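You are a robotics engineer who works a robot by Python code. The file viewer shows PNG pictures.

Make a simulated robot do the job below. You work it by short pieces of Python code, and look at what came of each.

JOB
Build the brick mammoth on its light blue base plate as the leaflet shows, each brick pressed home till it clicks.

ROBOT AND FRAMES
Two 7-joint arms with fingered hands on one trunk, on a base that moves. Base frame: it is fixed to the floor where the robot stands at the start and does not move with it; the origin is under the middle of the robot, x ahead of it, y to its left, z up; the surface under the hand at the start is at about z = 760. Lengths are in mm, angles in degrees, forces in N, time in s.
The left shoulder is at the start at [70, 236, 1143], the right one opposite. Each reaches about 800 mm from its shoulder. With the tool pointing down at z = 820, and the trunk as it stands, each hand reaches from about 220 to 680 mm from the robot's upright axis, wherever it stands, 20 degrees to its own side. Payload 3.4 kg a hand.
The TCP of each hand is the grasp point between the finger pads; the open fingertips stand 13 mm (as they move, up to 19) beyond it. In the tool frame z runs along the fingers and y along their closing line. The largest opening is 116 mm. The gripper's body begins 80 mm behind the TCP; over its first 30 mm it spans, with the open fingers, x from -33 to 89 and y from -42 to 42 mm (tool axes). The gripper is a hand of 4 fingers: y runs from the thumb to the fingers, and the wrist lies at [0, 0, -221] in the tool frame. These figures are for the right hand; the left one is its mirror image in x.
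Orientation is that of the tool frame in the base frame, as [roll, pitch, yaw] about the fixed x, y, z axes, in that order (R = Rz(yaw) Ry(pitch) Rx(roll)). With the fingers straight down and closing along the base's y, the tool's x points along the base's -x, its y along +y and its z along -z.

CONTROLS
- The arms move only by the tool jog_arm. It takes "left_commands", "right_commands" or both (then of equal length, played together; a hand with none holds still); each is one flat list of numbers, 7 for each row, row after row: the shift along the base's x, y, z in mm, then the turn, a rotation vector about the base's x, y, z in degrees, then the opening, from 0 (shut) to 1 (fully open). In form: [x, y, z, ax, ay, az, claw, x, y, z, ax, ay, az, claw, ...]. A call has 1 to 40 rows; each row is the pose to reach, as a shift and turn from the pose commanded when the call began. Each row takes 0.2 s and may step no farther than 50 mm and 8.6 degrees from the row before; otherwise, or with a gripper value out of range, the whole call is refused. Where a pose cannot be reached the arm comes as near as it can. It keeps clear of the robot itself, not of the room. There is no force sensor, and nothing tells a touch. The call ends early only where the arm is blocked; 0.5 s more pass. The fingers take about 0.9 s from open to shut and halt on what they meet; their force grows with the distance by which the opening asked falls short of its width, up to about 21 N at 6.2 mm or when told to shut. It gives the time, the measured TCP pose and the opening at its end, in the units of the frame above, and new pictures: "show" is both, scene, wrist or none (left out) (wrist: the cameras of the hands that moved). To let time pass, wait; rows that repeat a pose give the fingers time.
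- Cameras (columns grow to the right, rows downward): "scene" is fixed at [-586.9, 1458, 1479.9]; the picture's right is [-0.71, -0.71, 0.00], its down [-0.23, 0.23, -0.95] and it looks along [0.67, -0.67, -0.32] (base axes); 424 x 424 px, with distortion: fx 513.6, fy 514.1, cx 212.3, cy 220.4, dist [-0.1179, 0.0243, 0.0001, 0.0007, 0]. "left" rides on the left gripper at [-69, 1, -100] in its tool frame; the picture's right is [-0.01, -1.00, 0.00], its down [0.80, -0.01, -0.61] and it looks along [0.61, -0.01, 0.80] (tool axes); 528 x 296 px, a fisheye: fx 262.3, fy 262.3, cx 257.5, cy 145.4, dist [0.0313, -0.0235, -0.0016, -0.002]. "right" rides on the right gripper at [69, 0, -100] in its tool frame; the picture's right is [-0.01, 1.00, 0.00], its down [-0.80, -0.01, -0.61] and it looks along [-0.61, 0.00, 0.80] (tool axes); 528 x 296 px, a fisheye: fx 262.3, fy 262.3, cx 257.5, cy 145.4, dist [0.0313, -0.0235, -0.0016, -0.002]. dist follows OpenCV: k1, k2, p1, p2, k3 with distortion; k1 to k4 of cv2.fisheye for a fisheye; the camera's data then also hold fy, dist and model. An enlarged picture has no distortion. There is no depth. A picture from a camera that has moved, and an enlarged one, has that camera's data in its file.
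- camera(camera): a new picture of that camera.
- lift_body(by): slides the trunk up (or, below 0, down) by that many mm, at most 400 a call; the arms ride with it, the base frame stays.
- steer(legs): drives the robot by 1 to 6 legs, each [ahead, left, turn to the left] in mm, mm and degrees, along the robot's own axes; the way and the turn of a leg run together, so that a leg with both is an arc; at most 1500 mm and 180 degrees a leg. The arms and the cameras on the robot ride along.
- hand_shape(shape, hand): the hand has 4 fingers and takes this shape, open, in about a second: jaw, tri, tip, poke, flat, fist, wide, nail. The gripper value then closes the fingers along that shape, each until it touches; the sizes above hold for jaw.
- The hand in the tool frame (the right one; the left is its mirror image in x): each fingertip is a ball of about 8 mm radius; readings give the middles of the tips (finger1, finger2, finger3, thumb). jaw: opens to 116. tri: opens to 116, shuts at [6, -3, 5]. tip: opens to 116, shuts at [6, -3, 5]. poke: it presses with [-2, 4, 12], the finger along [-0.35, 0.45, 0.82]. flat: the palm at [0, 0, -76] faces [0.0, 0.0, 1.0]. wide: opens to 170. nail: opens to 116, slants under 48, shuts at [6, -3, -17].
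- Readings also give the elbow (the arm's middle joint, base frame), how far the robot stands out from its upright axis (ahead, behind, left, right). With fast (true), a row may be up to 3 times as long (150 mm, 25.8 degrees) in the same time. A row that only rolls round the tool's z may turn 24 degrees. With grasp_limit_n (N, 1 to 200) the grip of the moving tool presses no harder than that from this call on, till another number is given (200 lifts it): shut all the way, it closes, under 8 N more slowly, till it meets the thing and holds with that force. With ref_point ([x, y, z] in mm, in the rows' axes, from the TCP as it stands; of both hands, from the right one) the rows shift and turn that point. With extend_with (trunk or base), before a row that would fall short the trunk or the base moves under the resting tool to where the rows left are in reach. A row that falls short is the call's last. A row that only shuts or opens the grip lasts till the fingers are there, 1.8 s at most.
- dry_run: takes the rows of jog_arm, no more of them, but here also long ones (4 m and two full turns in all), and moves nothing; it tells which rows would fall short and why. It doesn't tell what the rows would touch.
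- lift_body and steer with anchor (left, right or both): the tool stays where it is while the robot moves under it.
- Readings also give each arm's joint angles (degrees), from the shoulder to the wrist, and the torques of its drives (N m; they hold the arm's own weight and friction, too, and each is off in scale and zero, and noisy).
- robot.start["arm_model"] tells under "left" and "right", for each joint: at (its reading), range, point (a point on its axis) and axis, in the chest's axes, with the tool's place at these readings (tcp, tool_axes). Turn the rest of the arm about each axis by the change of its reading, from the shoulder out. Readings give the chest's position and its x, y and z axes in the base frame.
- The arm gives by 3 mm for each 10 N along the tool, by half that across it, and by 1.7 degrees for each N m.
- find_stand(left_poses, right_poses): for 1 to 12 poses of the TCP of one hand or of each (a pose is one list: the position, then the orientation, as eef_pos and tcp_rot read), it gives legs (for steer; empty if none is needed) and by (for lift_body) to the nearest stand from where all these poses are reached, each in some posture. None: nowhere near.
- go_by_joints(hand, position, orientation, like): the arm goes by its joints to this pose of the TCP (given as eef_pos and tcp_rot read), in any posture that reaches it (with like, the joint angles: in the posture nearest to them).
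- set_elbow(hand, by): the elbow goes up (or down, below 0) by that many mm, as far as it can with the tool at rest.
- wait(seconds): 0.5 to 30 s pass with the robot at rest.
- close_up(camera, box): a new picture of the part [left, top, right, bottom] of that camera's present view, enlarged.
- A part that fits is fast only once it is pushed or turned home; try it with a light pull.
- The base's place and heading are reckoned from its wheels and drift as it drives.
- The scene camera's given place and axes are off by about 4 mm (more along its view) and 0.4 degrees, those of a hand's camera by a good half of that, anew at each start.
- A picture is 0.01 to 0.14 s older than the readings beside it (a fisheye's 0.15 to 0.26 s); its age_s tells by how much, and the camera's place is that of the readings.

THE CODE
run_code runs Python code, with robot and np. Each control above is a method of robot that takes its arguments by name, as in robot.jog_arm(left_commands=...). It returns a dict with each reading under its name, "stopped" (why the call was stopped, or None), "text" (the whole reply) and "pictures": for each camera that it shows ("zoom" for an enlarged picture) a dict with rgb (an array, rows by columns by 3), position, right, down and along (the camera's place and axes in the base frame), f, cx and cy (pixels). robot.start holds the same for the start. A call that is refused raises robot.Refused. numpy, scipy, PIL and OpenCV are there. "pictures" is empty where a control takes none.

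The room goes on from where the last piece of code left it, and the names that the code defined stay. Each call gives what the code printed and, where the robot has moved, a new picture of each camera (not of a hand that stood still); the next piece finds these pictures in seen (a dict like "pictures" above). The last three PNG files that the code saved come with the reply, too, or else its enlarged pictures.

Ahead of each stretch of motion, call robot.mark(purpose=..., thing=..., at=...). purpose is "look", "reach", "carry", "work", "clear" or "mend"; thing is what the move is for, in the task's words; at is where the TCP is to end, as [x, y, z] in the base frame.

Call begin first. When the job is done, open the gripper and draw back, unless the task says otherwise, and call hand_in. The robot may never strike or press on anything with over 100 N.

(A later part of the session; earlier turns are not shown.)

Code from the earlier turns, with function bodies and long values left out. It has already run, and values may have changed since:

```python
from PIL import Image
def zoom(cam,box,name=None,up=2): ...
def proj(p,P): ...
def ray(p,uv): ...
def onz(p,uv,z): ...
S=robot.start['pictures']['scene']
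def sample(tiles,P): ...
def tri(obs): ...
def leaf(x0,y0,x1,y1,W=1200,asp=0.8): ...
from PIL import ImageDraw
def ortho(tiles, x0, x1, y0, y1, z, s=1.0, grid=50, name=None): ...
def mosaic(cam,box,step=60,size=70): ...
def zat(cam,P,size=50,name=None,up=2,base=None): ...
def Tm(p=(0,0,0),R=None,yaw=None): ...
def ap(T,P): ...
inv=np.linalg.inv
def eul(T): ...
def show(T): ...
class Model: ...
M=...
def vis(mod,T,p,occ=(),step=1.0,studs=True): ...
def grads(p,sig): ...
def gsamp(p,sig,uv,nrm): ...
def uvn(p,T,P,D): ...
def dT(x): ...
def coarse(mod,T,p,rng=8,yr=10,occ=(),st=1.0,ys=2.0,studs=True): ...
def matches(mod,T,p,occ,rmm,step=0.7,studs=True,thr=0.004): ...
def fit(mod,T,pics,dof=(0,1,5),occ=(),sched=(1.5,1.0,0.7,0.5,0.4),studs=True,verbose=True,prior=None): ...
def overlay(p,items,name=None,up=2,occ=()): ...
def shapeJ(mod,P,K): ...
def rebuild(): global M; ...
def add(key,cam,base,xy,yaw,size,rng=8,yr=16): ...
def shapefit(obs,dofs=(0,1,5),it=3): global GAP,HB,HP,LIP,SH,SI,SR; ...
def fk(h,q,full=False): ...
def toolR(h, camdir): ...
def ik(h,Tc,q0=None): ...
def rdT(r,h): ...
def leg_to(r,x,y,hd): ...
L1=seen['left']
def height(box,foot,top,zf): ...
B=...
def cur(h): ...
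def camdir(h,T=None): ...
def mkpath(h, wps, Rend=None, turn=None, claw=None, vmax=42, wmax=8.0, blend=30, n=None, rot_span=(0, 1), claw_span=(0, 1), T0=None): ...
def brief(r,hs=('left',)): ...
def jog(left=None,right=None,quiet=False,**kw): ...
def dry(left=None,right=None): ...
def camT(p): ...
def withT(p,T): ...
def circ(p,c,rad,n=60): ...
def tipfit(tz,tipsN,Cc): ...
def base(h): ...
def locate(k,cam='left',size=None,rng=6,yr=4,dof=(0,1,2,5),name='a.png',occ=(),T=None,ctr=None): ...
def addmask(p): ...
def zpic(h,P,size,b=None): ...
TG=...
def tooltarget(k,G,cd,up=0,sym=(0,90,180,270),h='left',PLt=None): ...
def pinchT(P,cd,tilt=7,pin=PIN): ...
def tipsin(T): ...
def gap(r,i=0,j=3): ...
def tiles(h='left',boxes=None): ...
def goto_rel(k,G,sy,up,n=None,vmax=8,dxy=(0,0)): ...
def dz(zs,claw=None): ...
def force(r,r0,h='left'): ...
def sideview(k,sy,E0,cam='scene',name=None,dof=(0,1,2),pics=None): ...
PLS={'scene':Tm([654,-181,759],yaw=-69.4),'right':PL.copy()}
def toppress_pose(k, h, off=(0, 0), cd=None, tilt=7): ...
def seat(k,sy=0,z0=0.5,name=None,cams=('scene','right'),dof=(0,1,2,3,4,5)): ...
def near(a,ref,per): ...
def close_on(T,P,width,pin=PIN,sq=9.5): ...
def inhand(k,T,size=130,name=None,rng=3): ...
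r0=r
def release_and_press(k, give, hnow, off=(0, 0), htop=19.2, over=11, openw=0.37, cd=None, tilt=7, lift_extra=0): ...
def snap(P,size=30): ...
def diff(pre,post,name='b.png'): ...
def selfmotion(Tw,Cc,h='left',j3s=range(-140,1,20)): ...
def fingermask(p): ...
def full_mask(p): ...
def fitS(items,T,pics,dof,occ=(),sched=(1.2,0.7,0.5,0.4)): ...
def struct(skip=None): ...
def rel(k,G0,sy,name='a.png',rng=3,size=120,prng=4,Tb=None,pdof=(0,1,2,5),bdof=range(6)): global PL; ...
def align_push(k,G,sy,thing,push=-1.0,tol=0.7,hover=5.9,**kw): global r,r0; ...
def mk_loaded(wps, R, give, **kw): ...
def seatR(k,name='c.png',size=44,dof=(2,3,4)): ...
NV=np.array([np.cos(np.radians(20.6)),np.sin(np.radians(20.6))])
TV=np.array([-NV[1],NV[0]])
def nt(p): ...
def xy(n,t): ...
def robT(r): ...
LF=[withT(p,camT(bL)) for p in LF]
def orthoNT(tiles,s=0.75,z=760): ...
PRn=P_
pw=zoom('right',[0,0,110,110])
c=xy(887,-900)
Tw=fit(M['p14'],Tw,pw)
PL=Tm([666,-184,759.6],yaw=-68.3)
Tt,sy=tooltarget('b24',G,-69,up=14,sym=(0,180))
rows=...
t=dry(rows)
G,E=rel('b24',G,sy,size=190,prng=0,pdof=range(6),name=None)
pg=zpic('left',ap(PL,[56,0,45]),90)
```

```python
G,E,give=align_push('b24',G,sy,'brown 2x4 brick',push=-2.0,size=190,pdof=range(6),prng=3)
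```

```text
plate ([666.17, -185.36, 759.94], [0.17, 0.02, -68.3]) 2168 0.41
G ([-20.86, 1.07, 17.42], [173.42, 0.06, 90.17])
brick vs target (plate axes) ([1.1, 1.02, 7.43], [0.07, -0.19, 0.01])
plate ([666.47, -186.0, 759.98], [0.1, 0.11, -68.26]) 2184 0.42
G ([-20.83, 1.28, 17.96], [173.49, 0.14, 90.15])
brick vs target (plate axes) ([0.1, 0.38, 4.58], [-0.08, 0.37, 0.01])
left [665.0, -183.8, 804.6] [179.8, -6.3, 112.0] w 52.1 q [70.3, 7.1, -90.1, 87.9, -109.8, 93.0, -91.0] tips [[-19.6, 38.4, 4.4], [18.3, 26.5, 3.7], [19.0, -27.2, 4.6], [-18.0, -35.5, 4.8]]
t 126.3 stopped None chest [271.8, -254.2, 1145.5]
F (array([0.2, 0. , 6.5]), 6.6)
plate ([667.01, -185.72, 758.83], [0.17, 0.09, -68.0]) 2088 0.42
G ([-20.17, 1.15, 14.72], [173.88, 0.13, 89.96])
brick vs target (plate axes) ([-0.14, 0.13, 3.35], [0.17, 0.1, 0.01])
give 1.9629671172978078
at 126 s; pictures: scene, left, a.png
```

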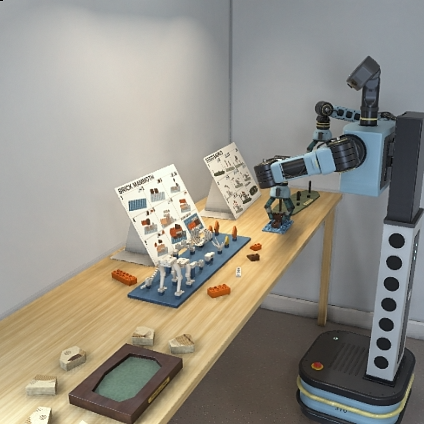

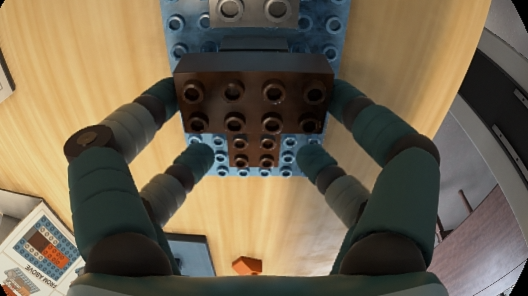

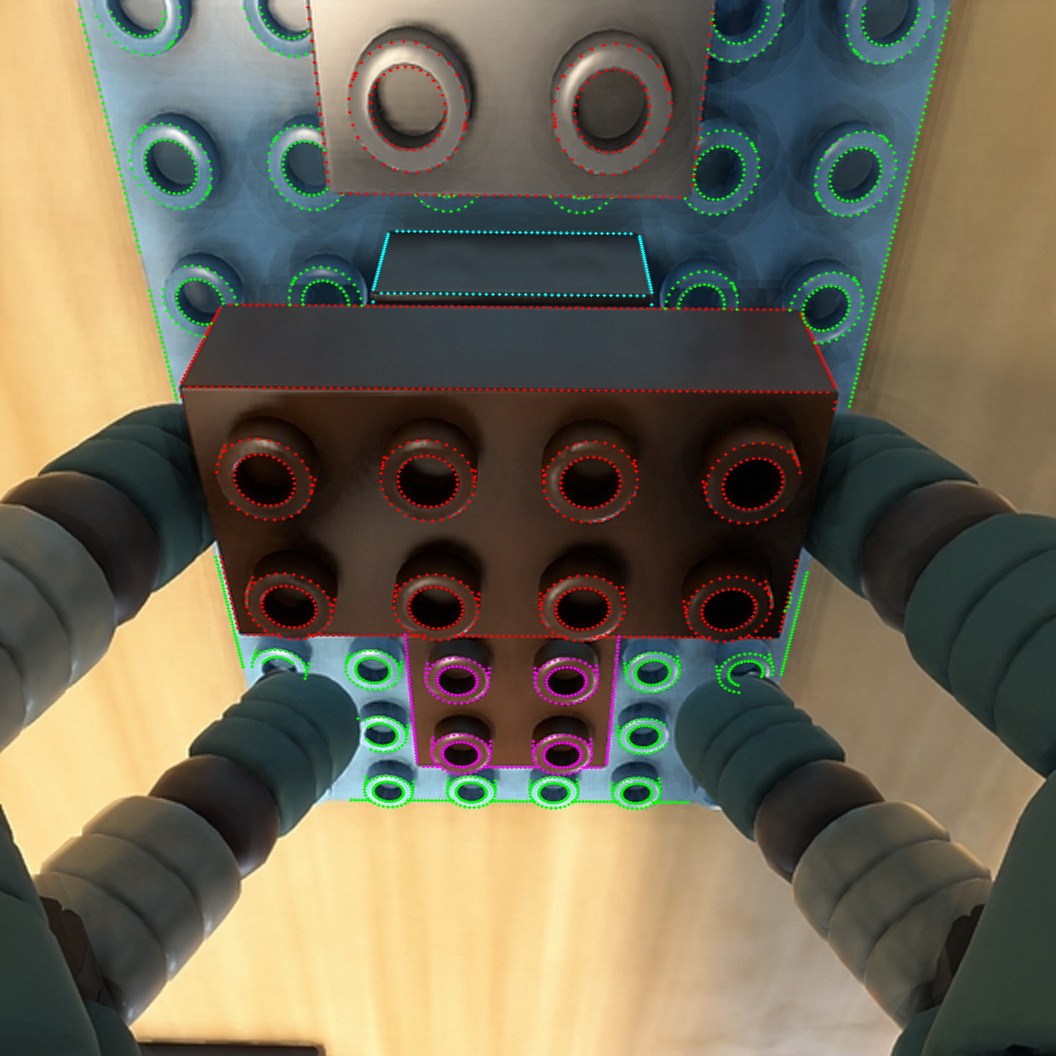

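```python
r=release_and_press('b24',give,2.9,over=15,openw=0.64,cd=eul(PL)[2]);print(force(r,r0))
```

```text
left [666.8, -183.1, 821.9] [179.5, -6.2, 112.2] w 0.2 q [71.9, 7.1, -89.2, 88.3, -108.5, 94.3, -90.7] tips [[-19.0, 5.5, 1.6], [18.7, 5.2, 4.3], [18.4, -4.5, 4.7], [-17.8, -3.5, 3.9]]
t 131.9 stopped None chest [269.2, -254.6, 1146.1]
(array([ 2.5,  3.4, 31.9]), 31.4)
at 132 s; pictures: scene, left
```

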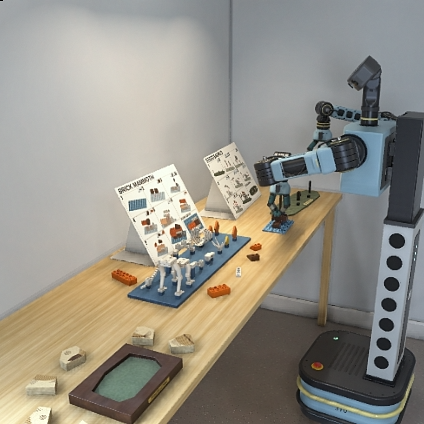

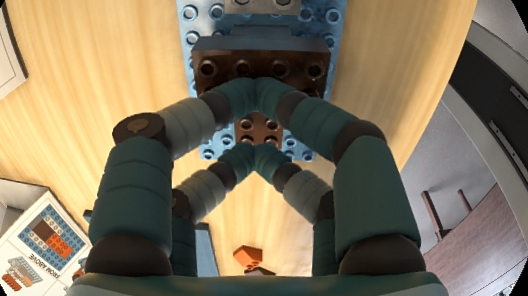

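```python
G2,E=rel('b24',G,sy,name='a.png',Tb=PL@TG['b24']@Tm([0,0,0.6],yaw=sy),size=170,pdof=range(6),prng=3);tipsin(cur('left')@G2)
zat('scene',ap(PLS['scene'],[16,0,25]),30,'b.png',base=S);
```

```text
plate ([666.27, -186.74, 759.7], [0.11, -0.01, -68.0]) 1500 0.47
G ([-22.95, -2.26, 33.99], [174.06, -0.29, 90.08])
brick vs target (plate axes) ([-0.02, 0.01, 0.31], [0.09, 0.27, 0.1])
tips in brick frame [[7.6, 0.6, 32.7], [7.2, 38.4, 33.9], [-2.4, 38.1, 33.4], [-1.4, 2.0, 30.5]] pinch [ 2.1  0.9 29.8]
at 132 s; pictures: a.png, b.png
```

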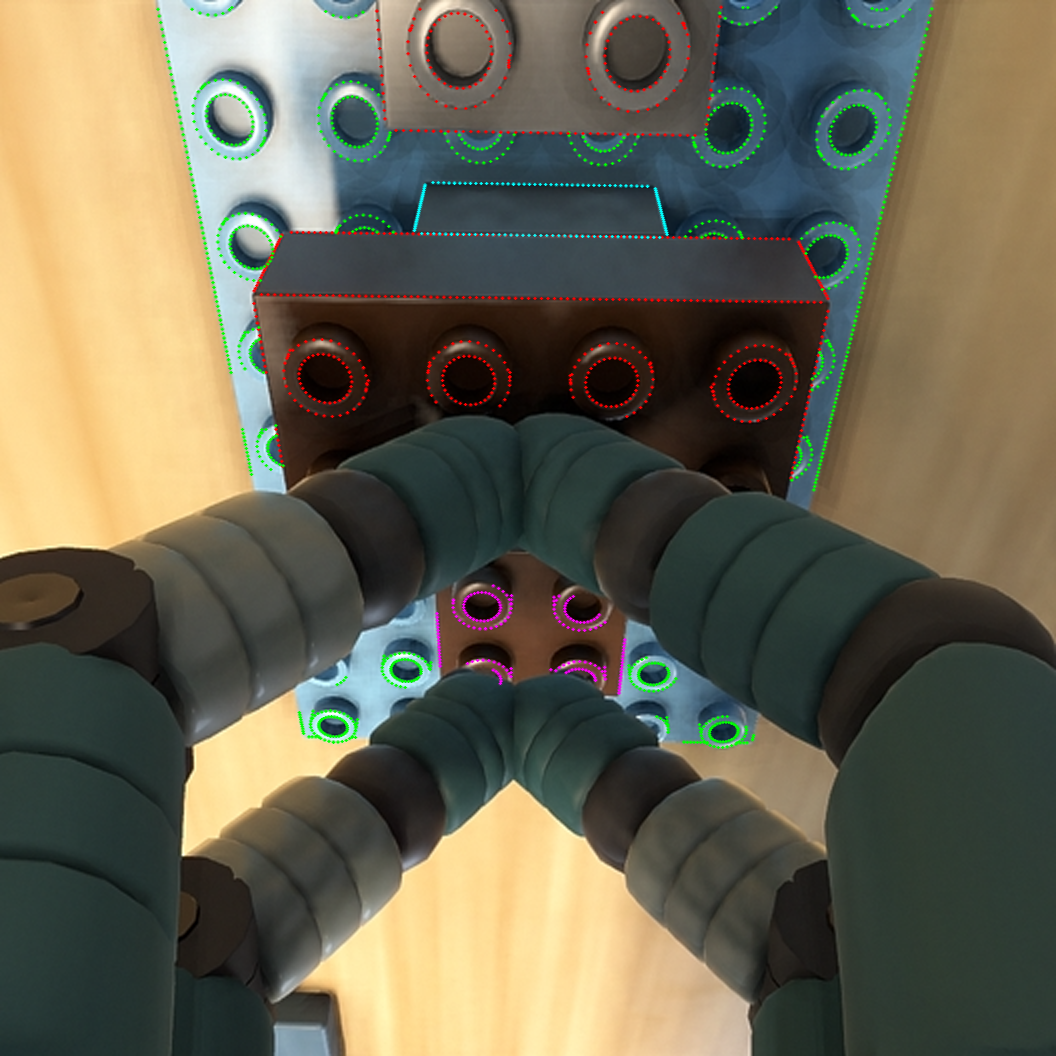

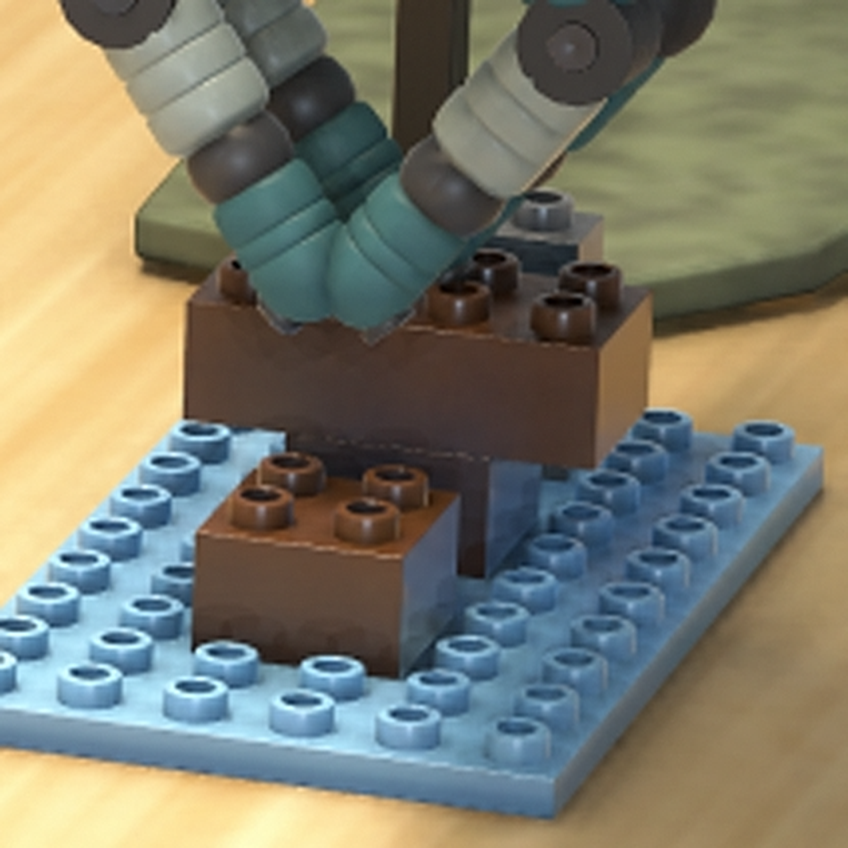

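```python
PLACED=['brA','brB','gs','g12','b24']
ps=zoom('scene',[145,245,205,305],'a.png')
def ortho2(tiles,n0,n1,t0,t1,z,s=3):
    n=np.arange(n1,n0,-1/s);t=np.arange(t1,t0,-1/s);T_,N_=np.meshgrid(t,n)
    P=np.stack([N_*NV[0]+T_*TV[0],N_*NV[1]+T_*TV[1],np.full_like(N_,z)],-1)
    I=Image.fromarray(sample(tiles,P));d=ImageDraw.Draw(I)
    for tt in range(int(np.ceil(t0/50)*50),t1,50):
        for nn in range(int(np.ceil(n0/50)*50),n1,50):
            u,v=(t1-tt)*s,(n1-nn)*s;d.line([(u-3,v),(u+3,v)],fill=(255,0,0));d.line([(u,v-3),(u,v+3)],fill=(255,0,0));d.text((2,v-5),str(nn),fill=(255,0,0))
        d.text(((t1-tt)*s,2),str(tt),fill=(255,0,0))
    return np.array(I)
rowsI=[np.hstack([ortho2(t_,560,720,220,420,z) for t_ in (LF,[ps],[L1])]) for z in (865,900)]
Image.fromarray(np.vstack(rowsI)).save('b.png')
```

```text
at 132 s; pictures: a.png, b.png
```

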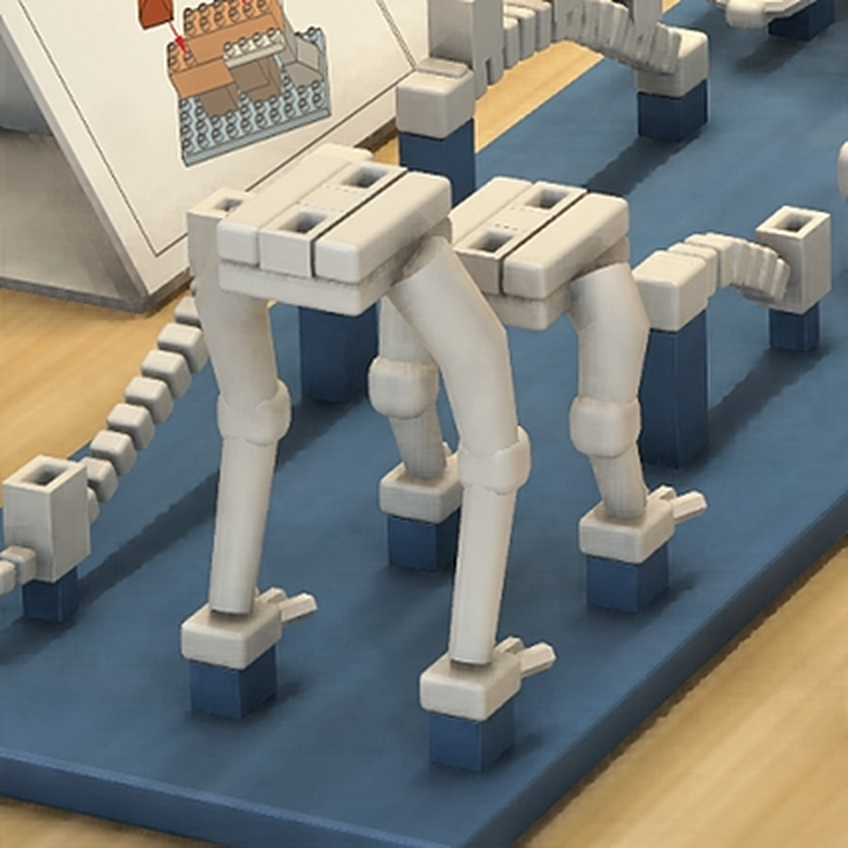

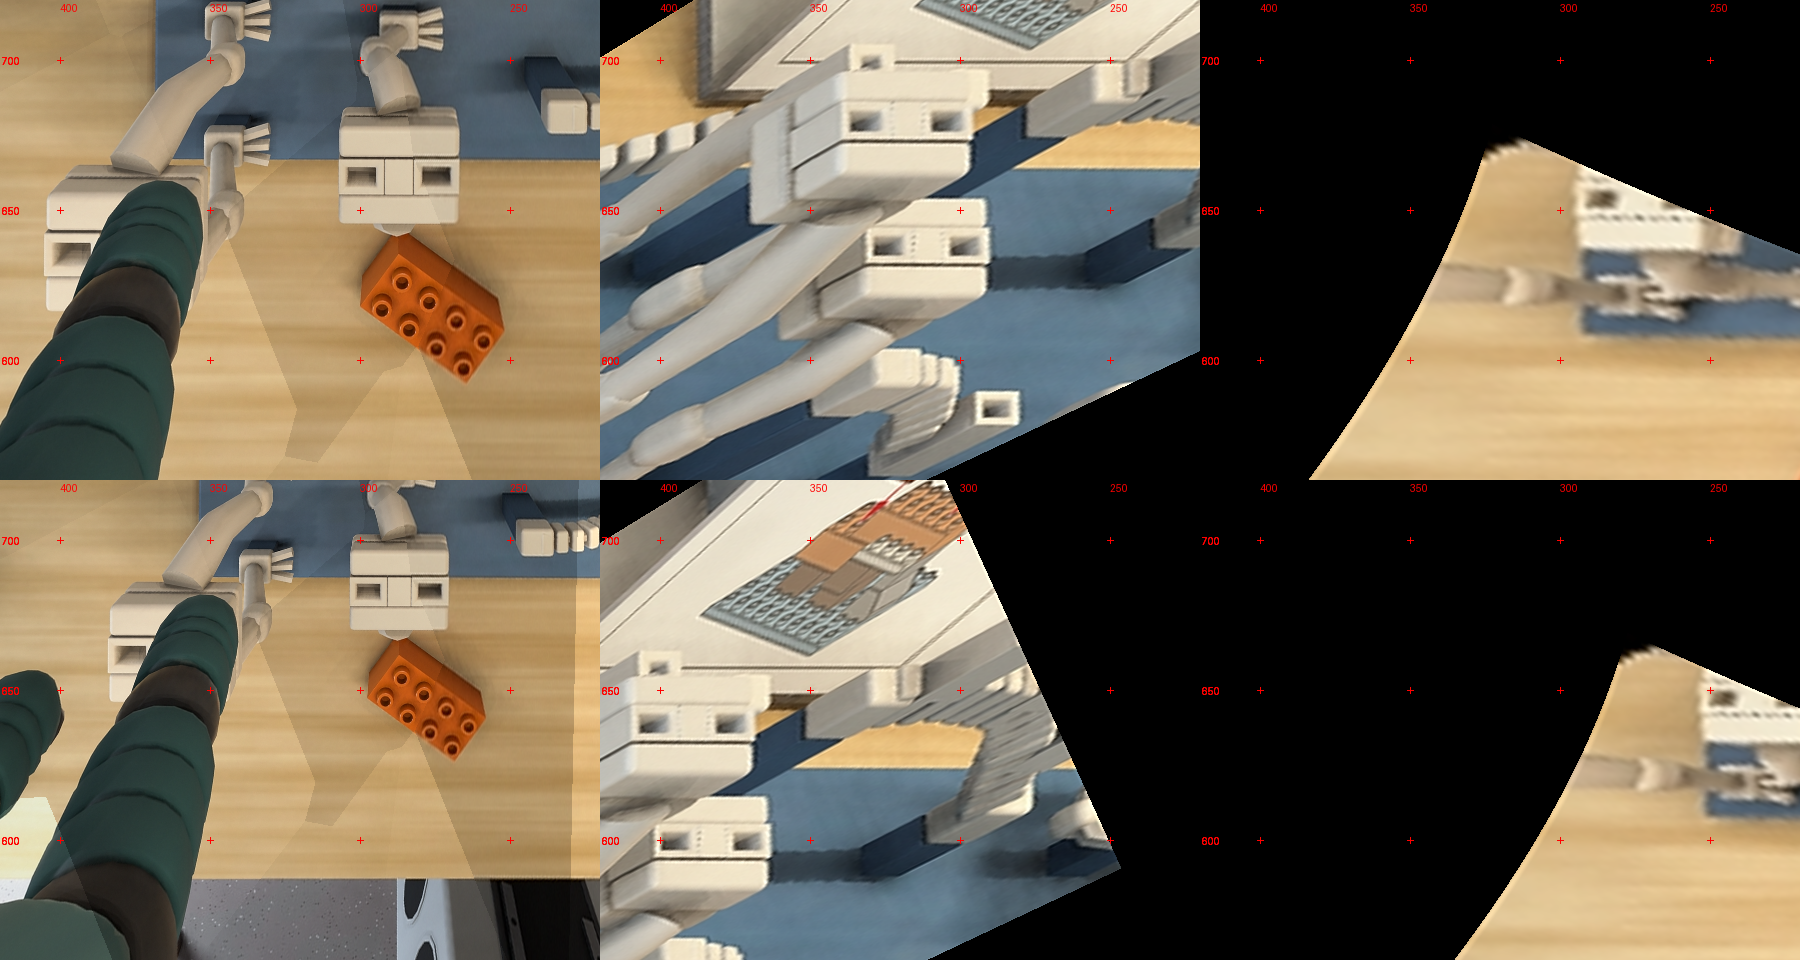

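```python
PIN4=np.array([0,0,4.5])
To=Tm([417,437,760],yaw=73.7);B['o24'][1]=To
Tt=pinchT(ap(To,[0,0,58]),73.7,-5,PIN4);p0=cur('left')[:3,3]
robot.mark(purpose='reach',thing='orange 2x4 brick',at=list(Tt[:3,3]-[0,0,45]))
rows=mk_loaded([p0+[0,0,55],[600,-20,885],[520,200,885],Tt[:3,3]+[0,-15,55],Tt[:3,3]],Tt[:3,:3],14.5,turn=142,claw=0.45,blend=50,rot_span=(0.1,0.9),claw_span=(0.2,0.8),vmax=48)
t=dry(rows);print(len(rows))
if t.startswith('every row'):r=jog(rows)
```

```text
every row is in reach
left fingertips at the last pose, as now bent (base frame): [[416.0, 455.0, 823.0], [405.0, 419.0, 818.0], [415.0, 416.0, 818.0], [424.0, 452.0, 821.0]]
27
left [414.6, 435.2, 823.1] [-179.2, 3.9, -106.6] w 51.9 q [65.5, 103.5, -88.9, 87.4, -85.2, 64.2, -47.4] tips [[-19.3, 34.1, 5.3], [18.9, 34.0, 5.5], [18.9, -34.0, 5.2], [-19.2, -33.2, 5.6]]
t 138.5 stopped None chest [270.6, -251.9, 1144.1]
at 138 s; pictures: scene, left
```

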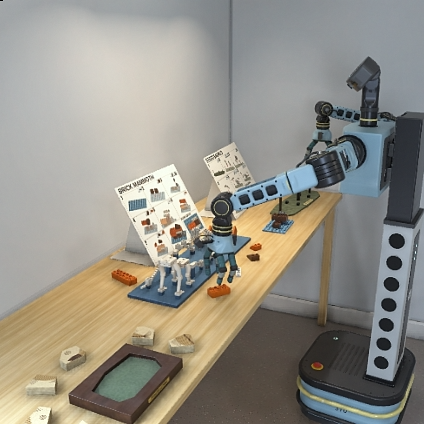

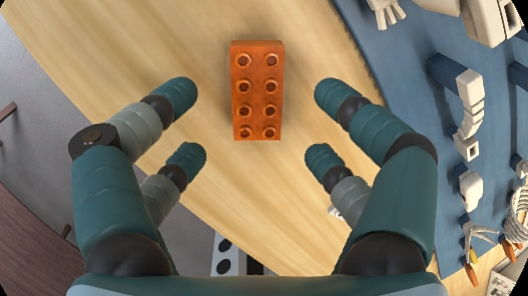

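```python
To=locate('o24',rng=9,yr=4,name='a.png');print(show(inv(cur('left'))@To),nt(To[:3,3]));B['o24'][1]=To
B['w1'][1]=locate('w1',T=Tm([474,282,760],yaw=-49),rng=9,yr=4,name=None,dof=(0,1,5))
seatR('b24',name='c.png',size=54)
zoom('scene',[150,215,250,315],'b.png');
```

```text
fit ([416.04, 435.1, 759.7], [0.0, 0.0, 73.92]) n 870 med px 0.31
([4.0, -0.53, 63.28], [-179.16, -3.89, 179.43]) [543. 261.]
fit ([473.79, 280.55, 760.0], [0.0, 0.0, -49.08]) n 161 med px 0.28
b24 right cam ([0.0, 0.0, 0.3], [0.22, -0.07, -0.0])
at 138 s; pictures: a.png, c.png, b.png
```

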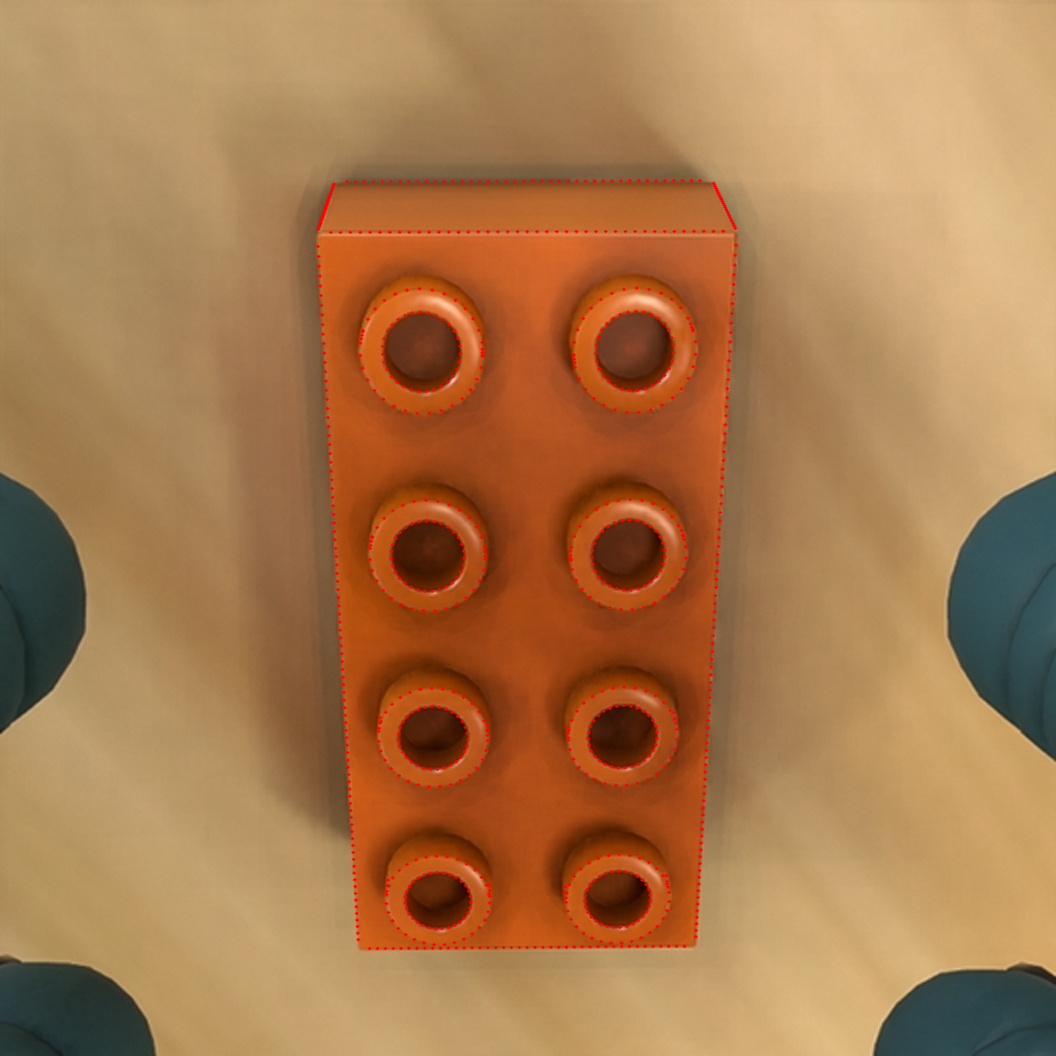

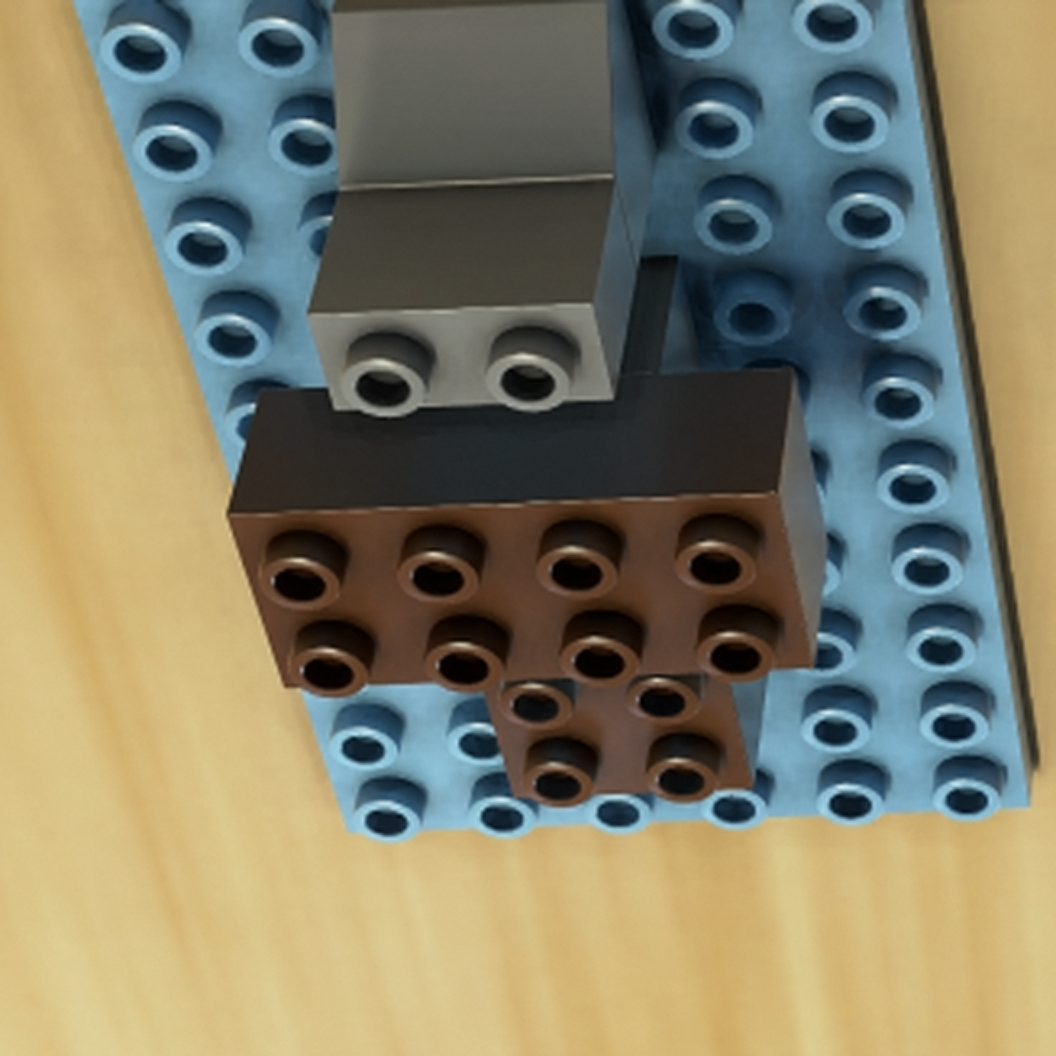

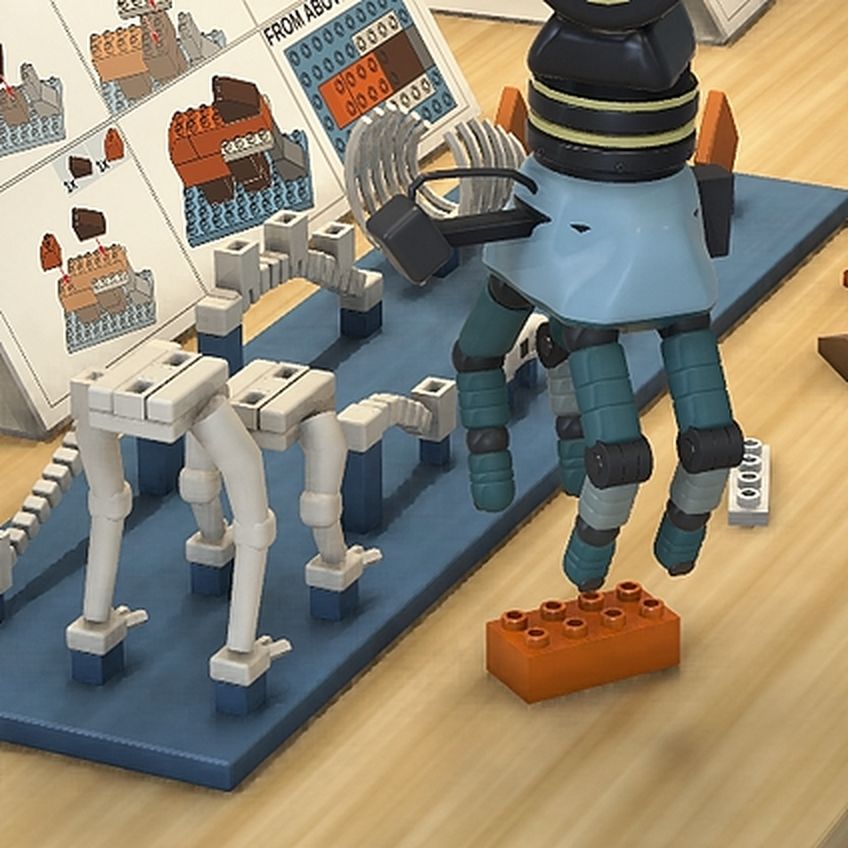

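```python
Tt=pinchT(ap(To,[1.5,0,12.3]),eul(To)[2],-4,PIN4)
r=jog(mkpath('left',[Tt[:3,3]+[0,0,24],Tt[:3,3]],Tt[:3,:3],claw=0.37,vmax=20,blend=10))
```

```text
left [416.4, 436.6, 777.6] [179.8, 4.2, -106.2] w 42.3 q [61.9, 98.3, -93.0, 83.3, -84.9, 57.1, -46.1] tips [[-19.5, 28.1, 4.8], [19.3, 28.3, 4.6], [19.0, -29.0, 4.8], [-19.1, -28.9, 4.3]]
t 139.6 stopped None chest [270.6, -251.9, 1144.1]
at 140 s; pictures: scene, left
```

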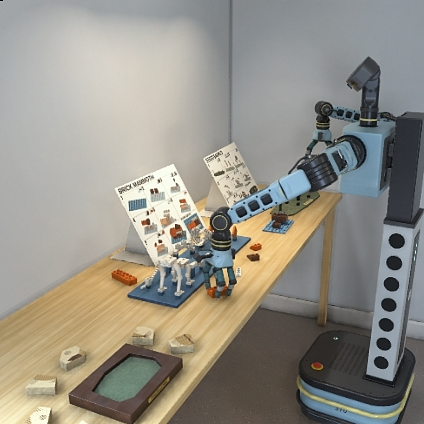

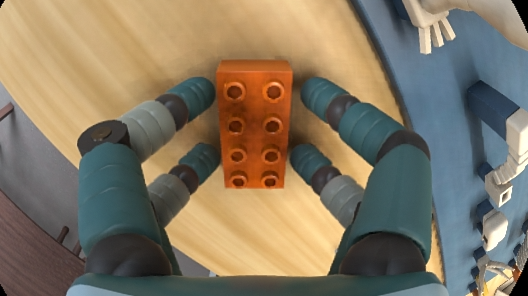

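```python
To=locate('o24',T=To,rng=3,yr=2,size=170,name=None);tipsin(To)
r=close_on(To,[1.5,0,12.3],31.6,pin=PIN4)
robot.mark(purpose='carry',thing='orange 2x4 brick',at=list(ap(PL,[-33,0,44])))
if gap(r)>36:
    r=jog(dz([4,12,22]));G=inhand('o24',Tm([0,0,22])@To,size=170,name='a.png')
```

```text
fit ([415.6, 436.27, 759.97], [0.0, 0.0, 74.1]) n 873 med px 0.28
tips in brick frame [[20.5, 27.3, 14.4], [-18.2, 27.7, 11.7], [-18.2, -29.6, 11.4], [19.8, -29.7, 14.6]] pinch [19.8 -0.8 14.5]
left [417.3, 437.7, 777.2] [179.9, 4.3, -106.2] w 30.1 q [61.8, 98.1, -93.0, 82.9, -84.8, 57.0, -46.4] tips [[-19.5, 20.5, 4.5], [19.3, 21.5, 4.1], [18.9, -20.3, 4.0], [-18.8, -21.4, 2.8]]
t 141.2 stopped None chest [270.7, -251.9, 1144.1]
left [416.9, 436.4, 798.5] [179.9, 4.3, -106.2] w 30.1 q [62.7, 100.3, -90.3, 85.1, -85.5, 60.4, -46.1] tips [[-19.5, 20.5, 4.5], [19.3, 21.5, 4.1], [18.9, -20.3, 4.0], [-18.8, -21.4, 2.8]]
t 142.3 stopped None chest [270.5, -252.0, 1144.0]
fit ([416.61, 435.17, 782.83], [-0.36, -0.57, 73.45]) n 817 med px 0.29
G ([2.43, -0.09, 15.54], [179.51, -3.72, -179.64])
tips in brick frame [[21.0, 20.6, 12.6], [-17.7, 21.4, 10.5], [-17.1, -20.4, 10.3], [20.5, -21.3, 13.9]] pinch [20.7  0.1 12.4]
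at 142 s; pictures: scene, left, a.png
```

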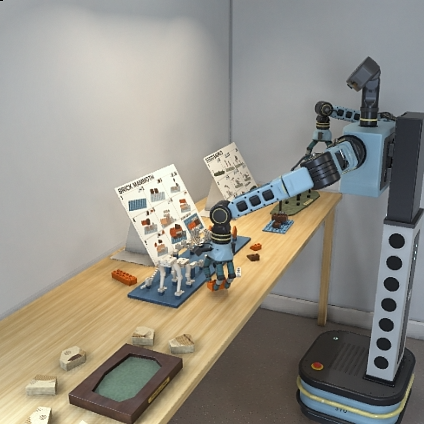

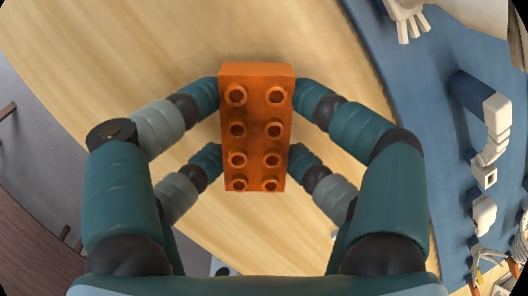

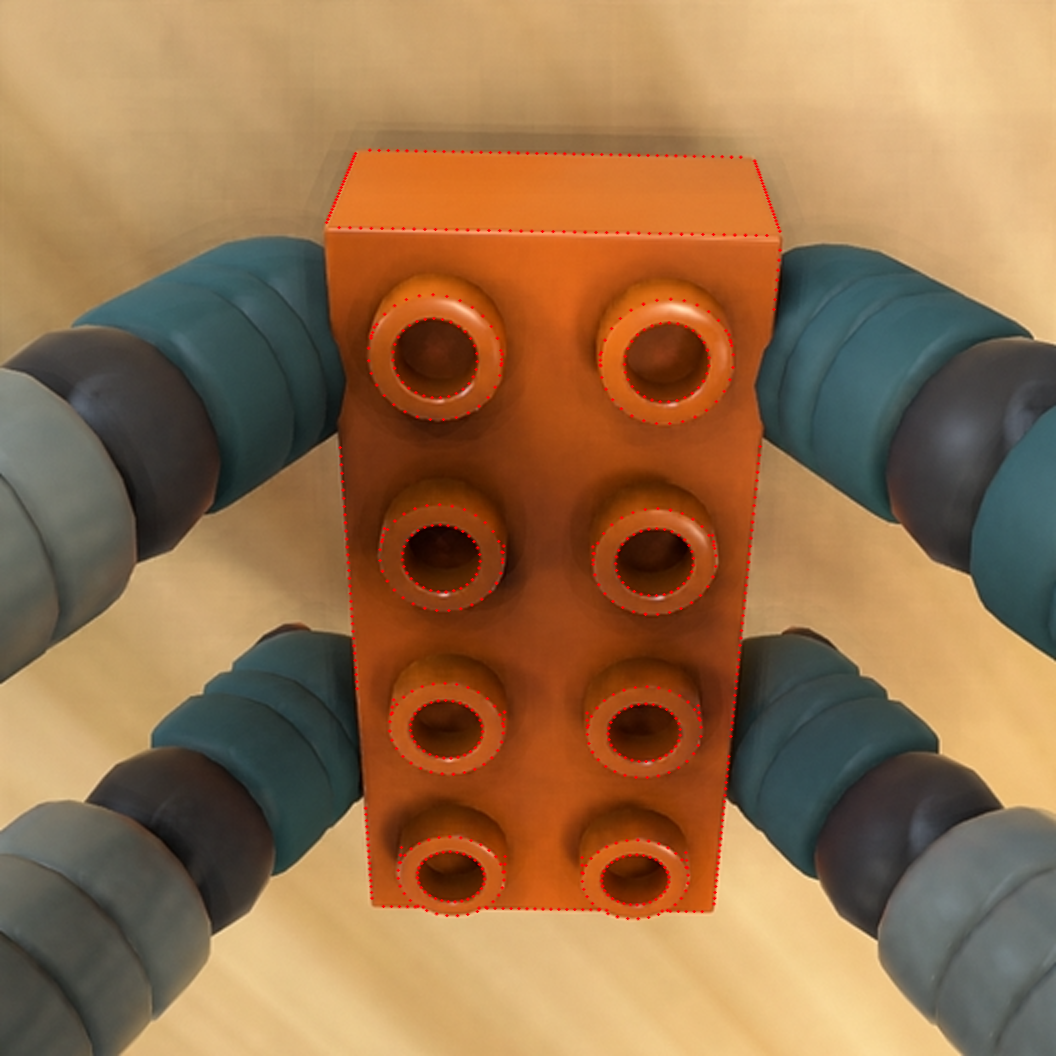

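```python
Tt,sy=tooltarget('o24',G,111,up=11,sym=(0,180));Tt[:3,3]-=PL[:3,0]*6;print(show(Tt),sy,camdir('left',Tt))
p0=cur('left')[:3,3]
rows=mkpath('left',[p0+[-5,-10,75],[520,180,880],[610,-50,870],Tt[:3,3]+[0,0,40]-PL[:3,0]*10,Tt[:3,3]],Tt[:3,:3],blend=50,vmax=46,rot_span=(0.15,0.85))
print(len(rows));t=dry(rows)
if t.startswith('every row'):r=jog(rows)
```

```text
([651.43, -150.21, 811.95], [179.65, 3.71, -67.66]) 180 112.34000588709775
20
every row is in reach
left fingertips at the last pose, as now bent (base frame): [[625.0, -139.0, 809.0], [639.0, -174.0, 807.0], [677.0, -158.0, 806.0], [663.0, -123.0, 810.0]]
left [650.3, -149.3, 812.6] [179.4, 3.4, -67.7] w 29.7 q [68.9, 17.4, -87.7, 98.5, -110.1, 92.3, 89.0] tips [[-19.5, 20.5, 4.5], [18.9, 20.2, 4.6], [18.9, -20.3, 4.0], [-18.8, -21.4, 2.8]]
t 147.3 stopped None chest [272.0, -253.3, 1146.3]
at 147 s; pictures: scene, left
```

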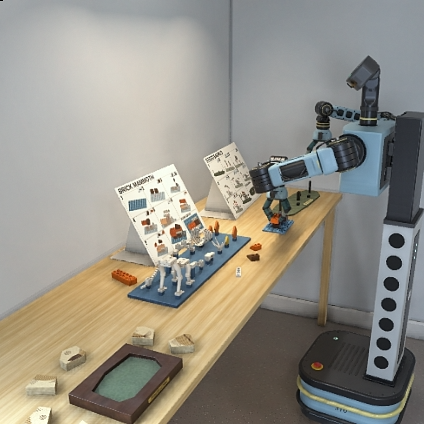

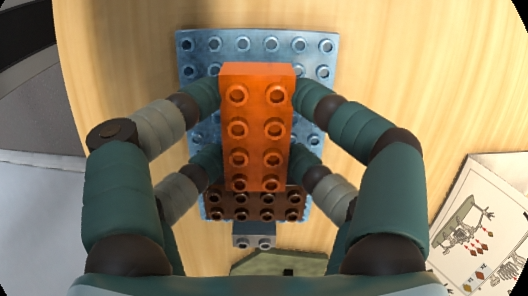

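```python
G,E=rel('o24',G,sy,size=170,pdof=range(6),prng=5)
```

```text
plate ([664.53, -185.42, 759.71], [-0.22, -0.22, -67.98]) 2143 0.41
G ([2.41, -0.27, 15.57], [179.92, -3.89, -179.66])
brick vs target (plate axes) ([-5.2, 0.32, 11.74], [-0.31, -0.27, -0.02])
at 147 s; pictures: a.png
```

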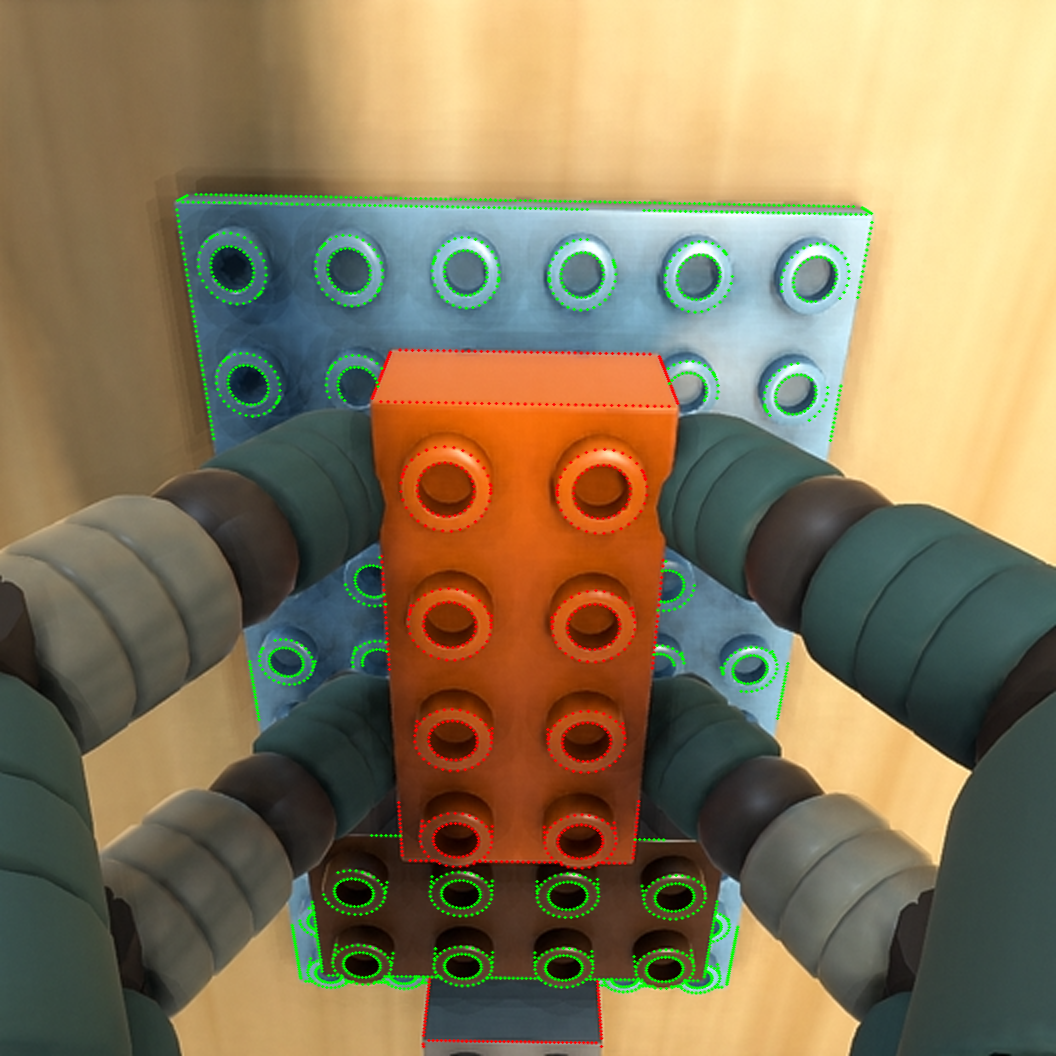

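```python
G,E,give=align_push('o24',G,sy,'orange 2x4 brick',push=-8.0,size=170,pdof=range(6),prng=3,hover=6.5)
```

```text
plate ([665.45, -186.6, 759.12], [-0.22, -0.31, -67.92]) 2012 0.45
G ([2.41, -0.27, 15.57], [179.93, -3.9, -179.66])
brick vs target (plate axes) ([-1.85, 1.04, 6.67], [0.06, 0.0, -0.01])
plate ([664.96, -187.2, 760.28], [-0.25, -0.27, -67.9]) 2001 0.47
G ([2.39, -0.28, 15.55], [179.91, -3.9, -179.66])
brick vs target (plate axes) ([-0.75, 0.68, 5.41], [0.12, -0.03, -0.03])
plate ([665.11, -187.43, 759.0], [-0.24, -0.28, -67.95]) 2144 0.46
G ([2.37, -0.28, 15.56], [179.91, -3.87, -179.66])
brick vs target (plate axes) ([0.28, -0.46, 6.58], [0.11, 0.01, 0.03])
left [652.7, -157.3, 800.8] [179.9, 3.6, -67.6] w 30.1 q [68.0, 15.5, -88.8, 96.2, -111.7, 91.1, 89.0] tips [[-19.5, 20.5, 4.5], [18.9, 20.2, 4.6], [18.9, -20.3, 4.0], [-18.8, -21.4, 2.8]]
t 150.3 stopped None chest [271.3, -254.0, 1145.5]
F (array([ 0.3, -1.5, 17.3]), 18.2)
plate ([665.55, -188.43, 758.77], [-0.28, -0.17, -67.88]) 1817 0.48
G ([2.36, -0.35, 15.1], [-179.99, -3.99, -179.73])
brick vs target (plate axes) ([-0.19, 0.02, 1.3], [0.16, -0.22, 0.01])
give 8.845860031669417
at 150 s; pictures: scene, left, a.png
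```

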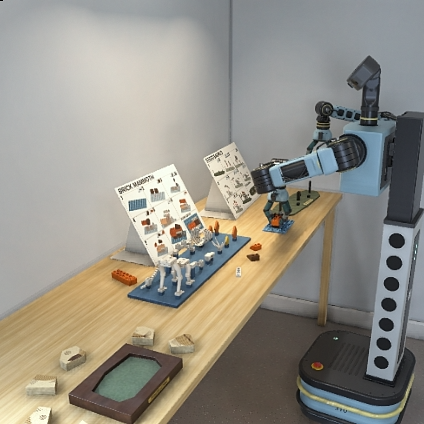

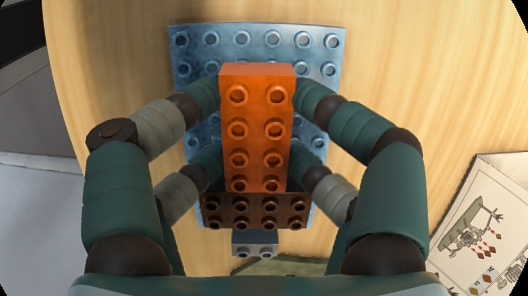

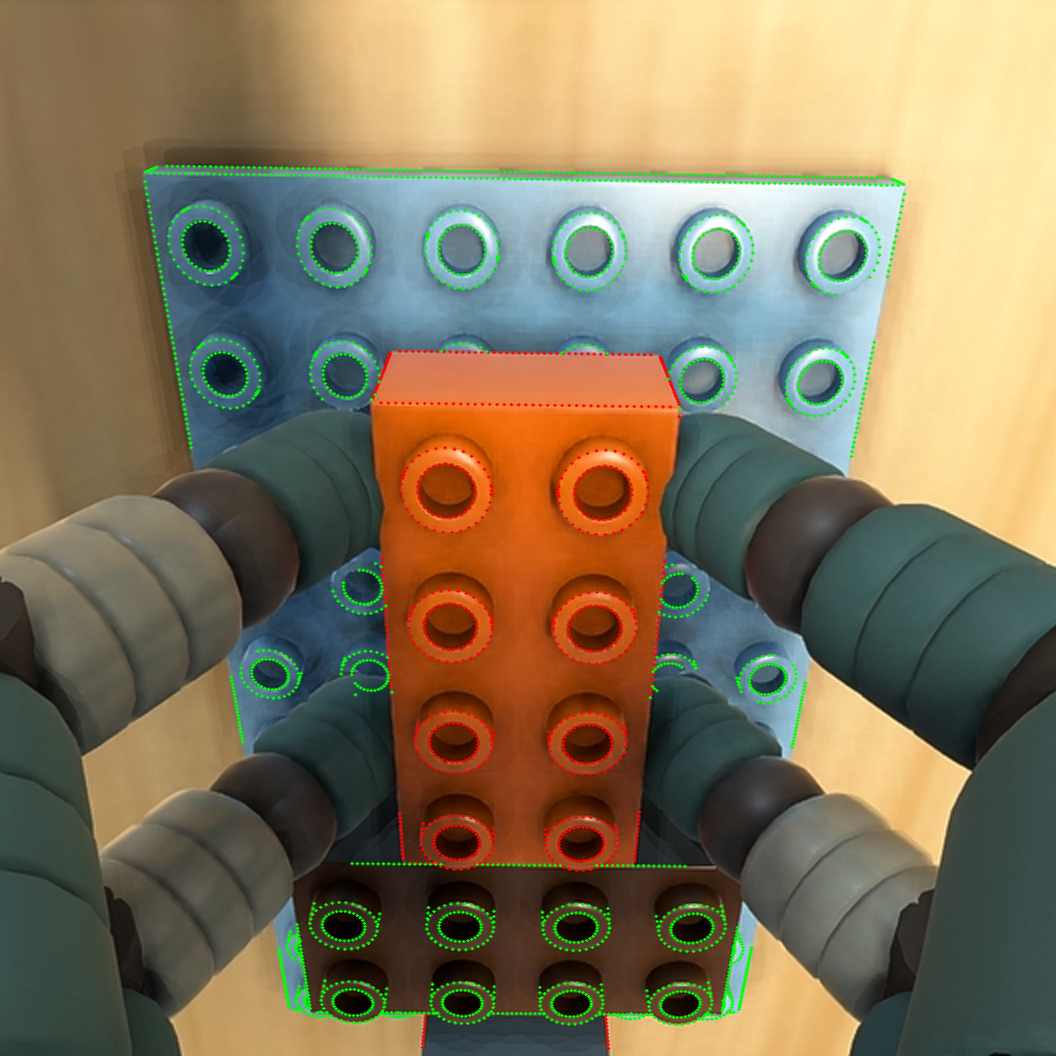

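```python
pre=snap([-25,0,30],30)
r=jog(dz([-3,-6]));print(force(r,r0))
diff(pre,snap([-25,0,30],30))
G,E=rel('o24',G,sy,name=None,size=170,pdof=range(6),prng=3)
seatR('o24',size=54)
```

```text
left [651.9, -158.0, 799.7] [-179.9, 3.3, -67.6] w 31.2 q [67.9, 15.5, -88.9, 95.9, -111.8, 90.8, 88.9] tips [[-19.3, 20.2, 3.0], [18.9, 20.2, 4.6], [18.9, -20.3, 4.0], [-18.8, -21.4, 2.8]]
t 150.8 stopped None chest [269.8, -254.2, 1145.9]
(array([ 0.1, -0.5, 29.7]), 30.0)
plate ([664.87, -189.19, 759.23], [-0.27, -0.38, -67.9]) 1750 0.47
G ([2.23, -0.39, 14.27], [-179.74, -3.71, -179.72])
brick vs target (plate axes) ([-0.2, 0.01, 0.71], [0.09, -0.03, 0.02])
o24 right cam ([0.0, 0.0, 0.48], [0.13, -0.07, -0.0])
at 151 s; pictures: scene, b.png, c.png
```

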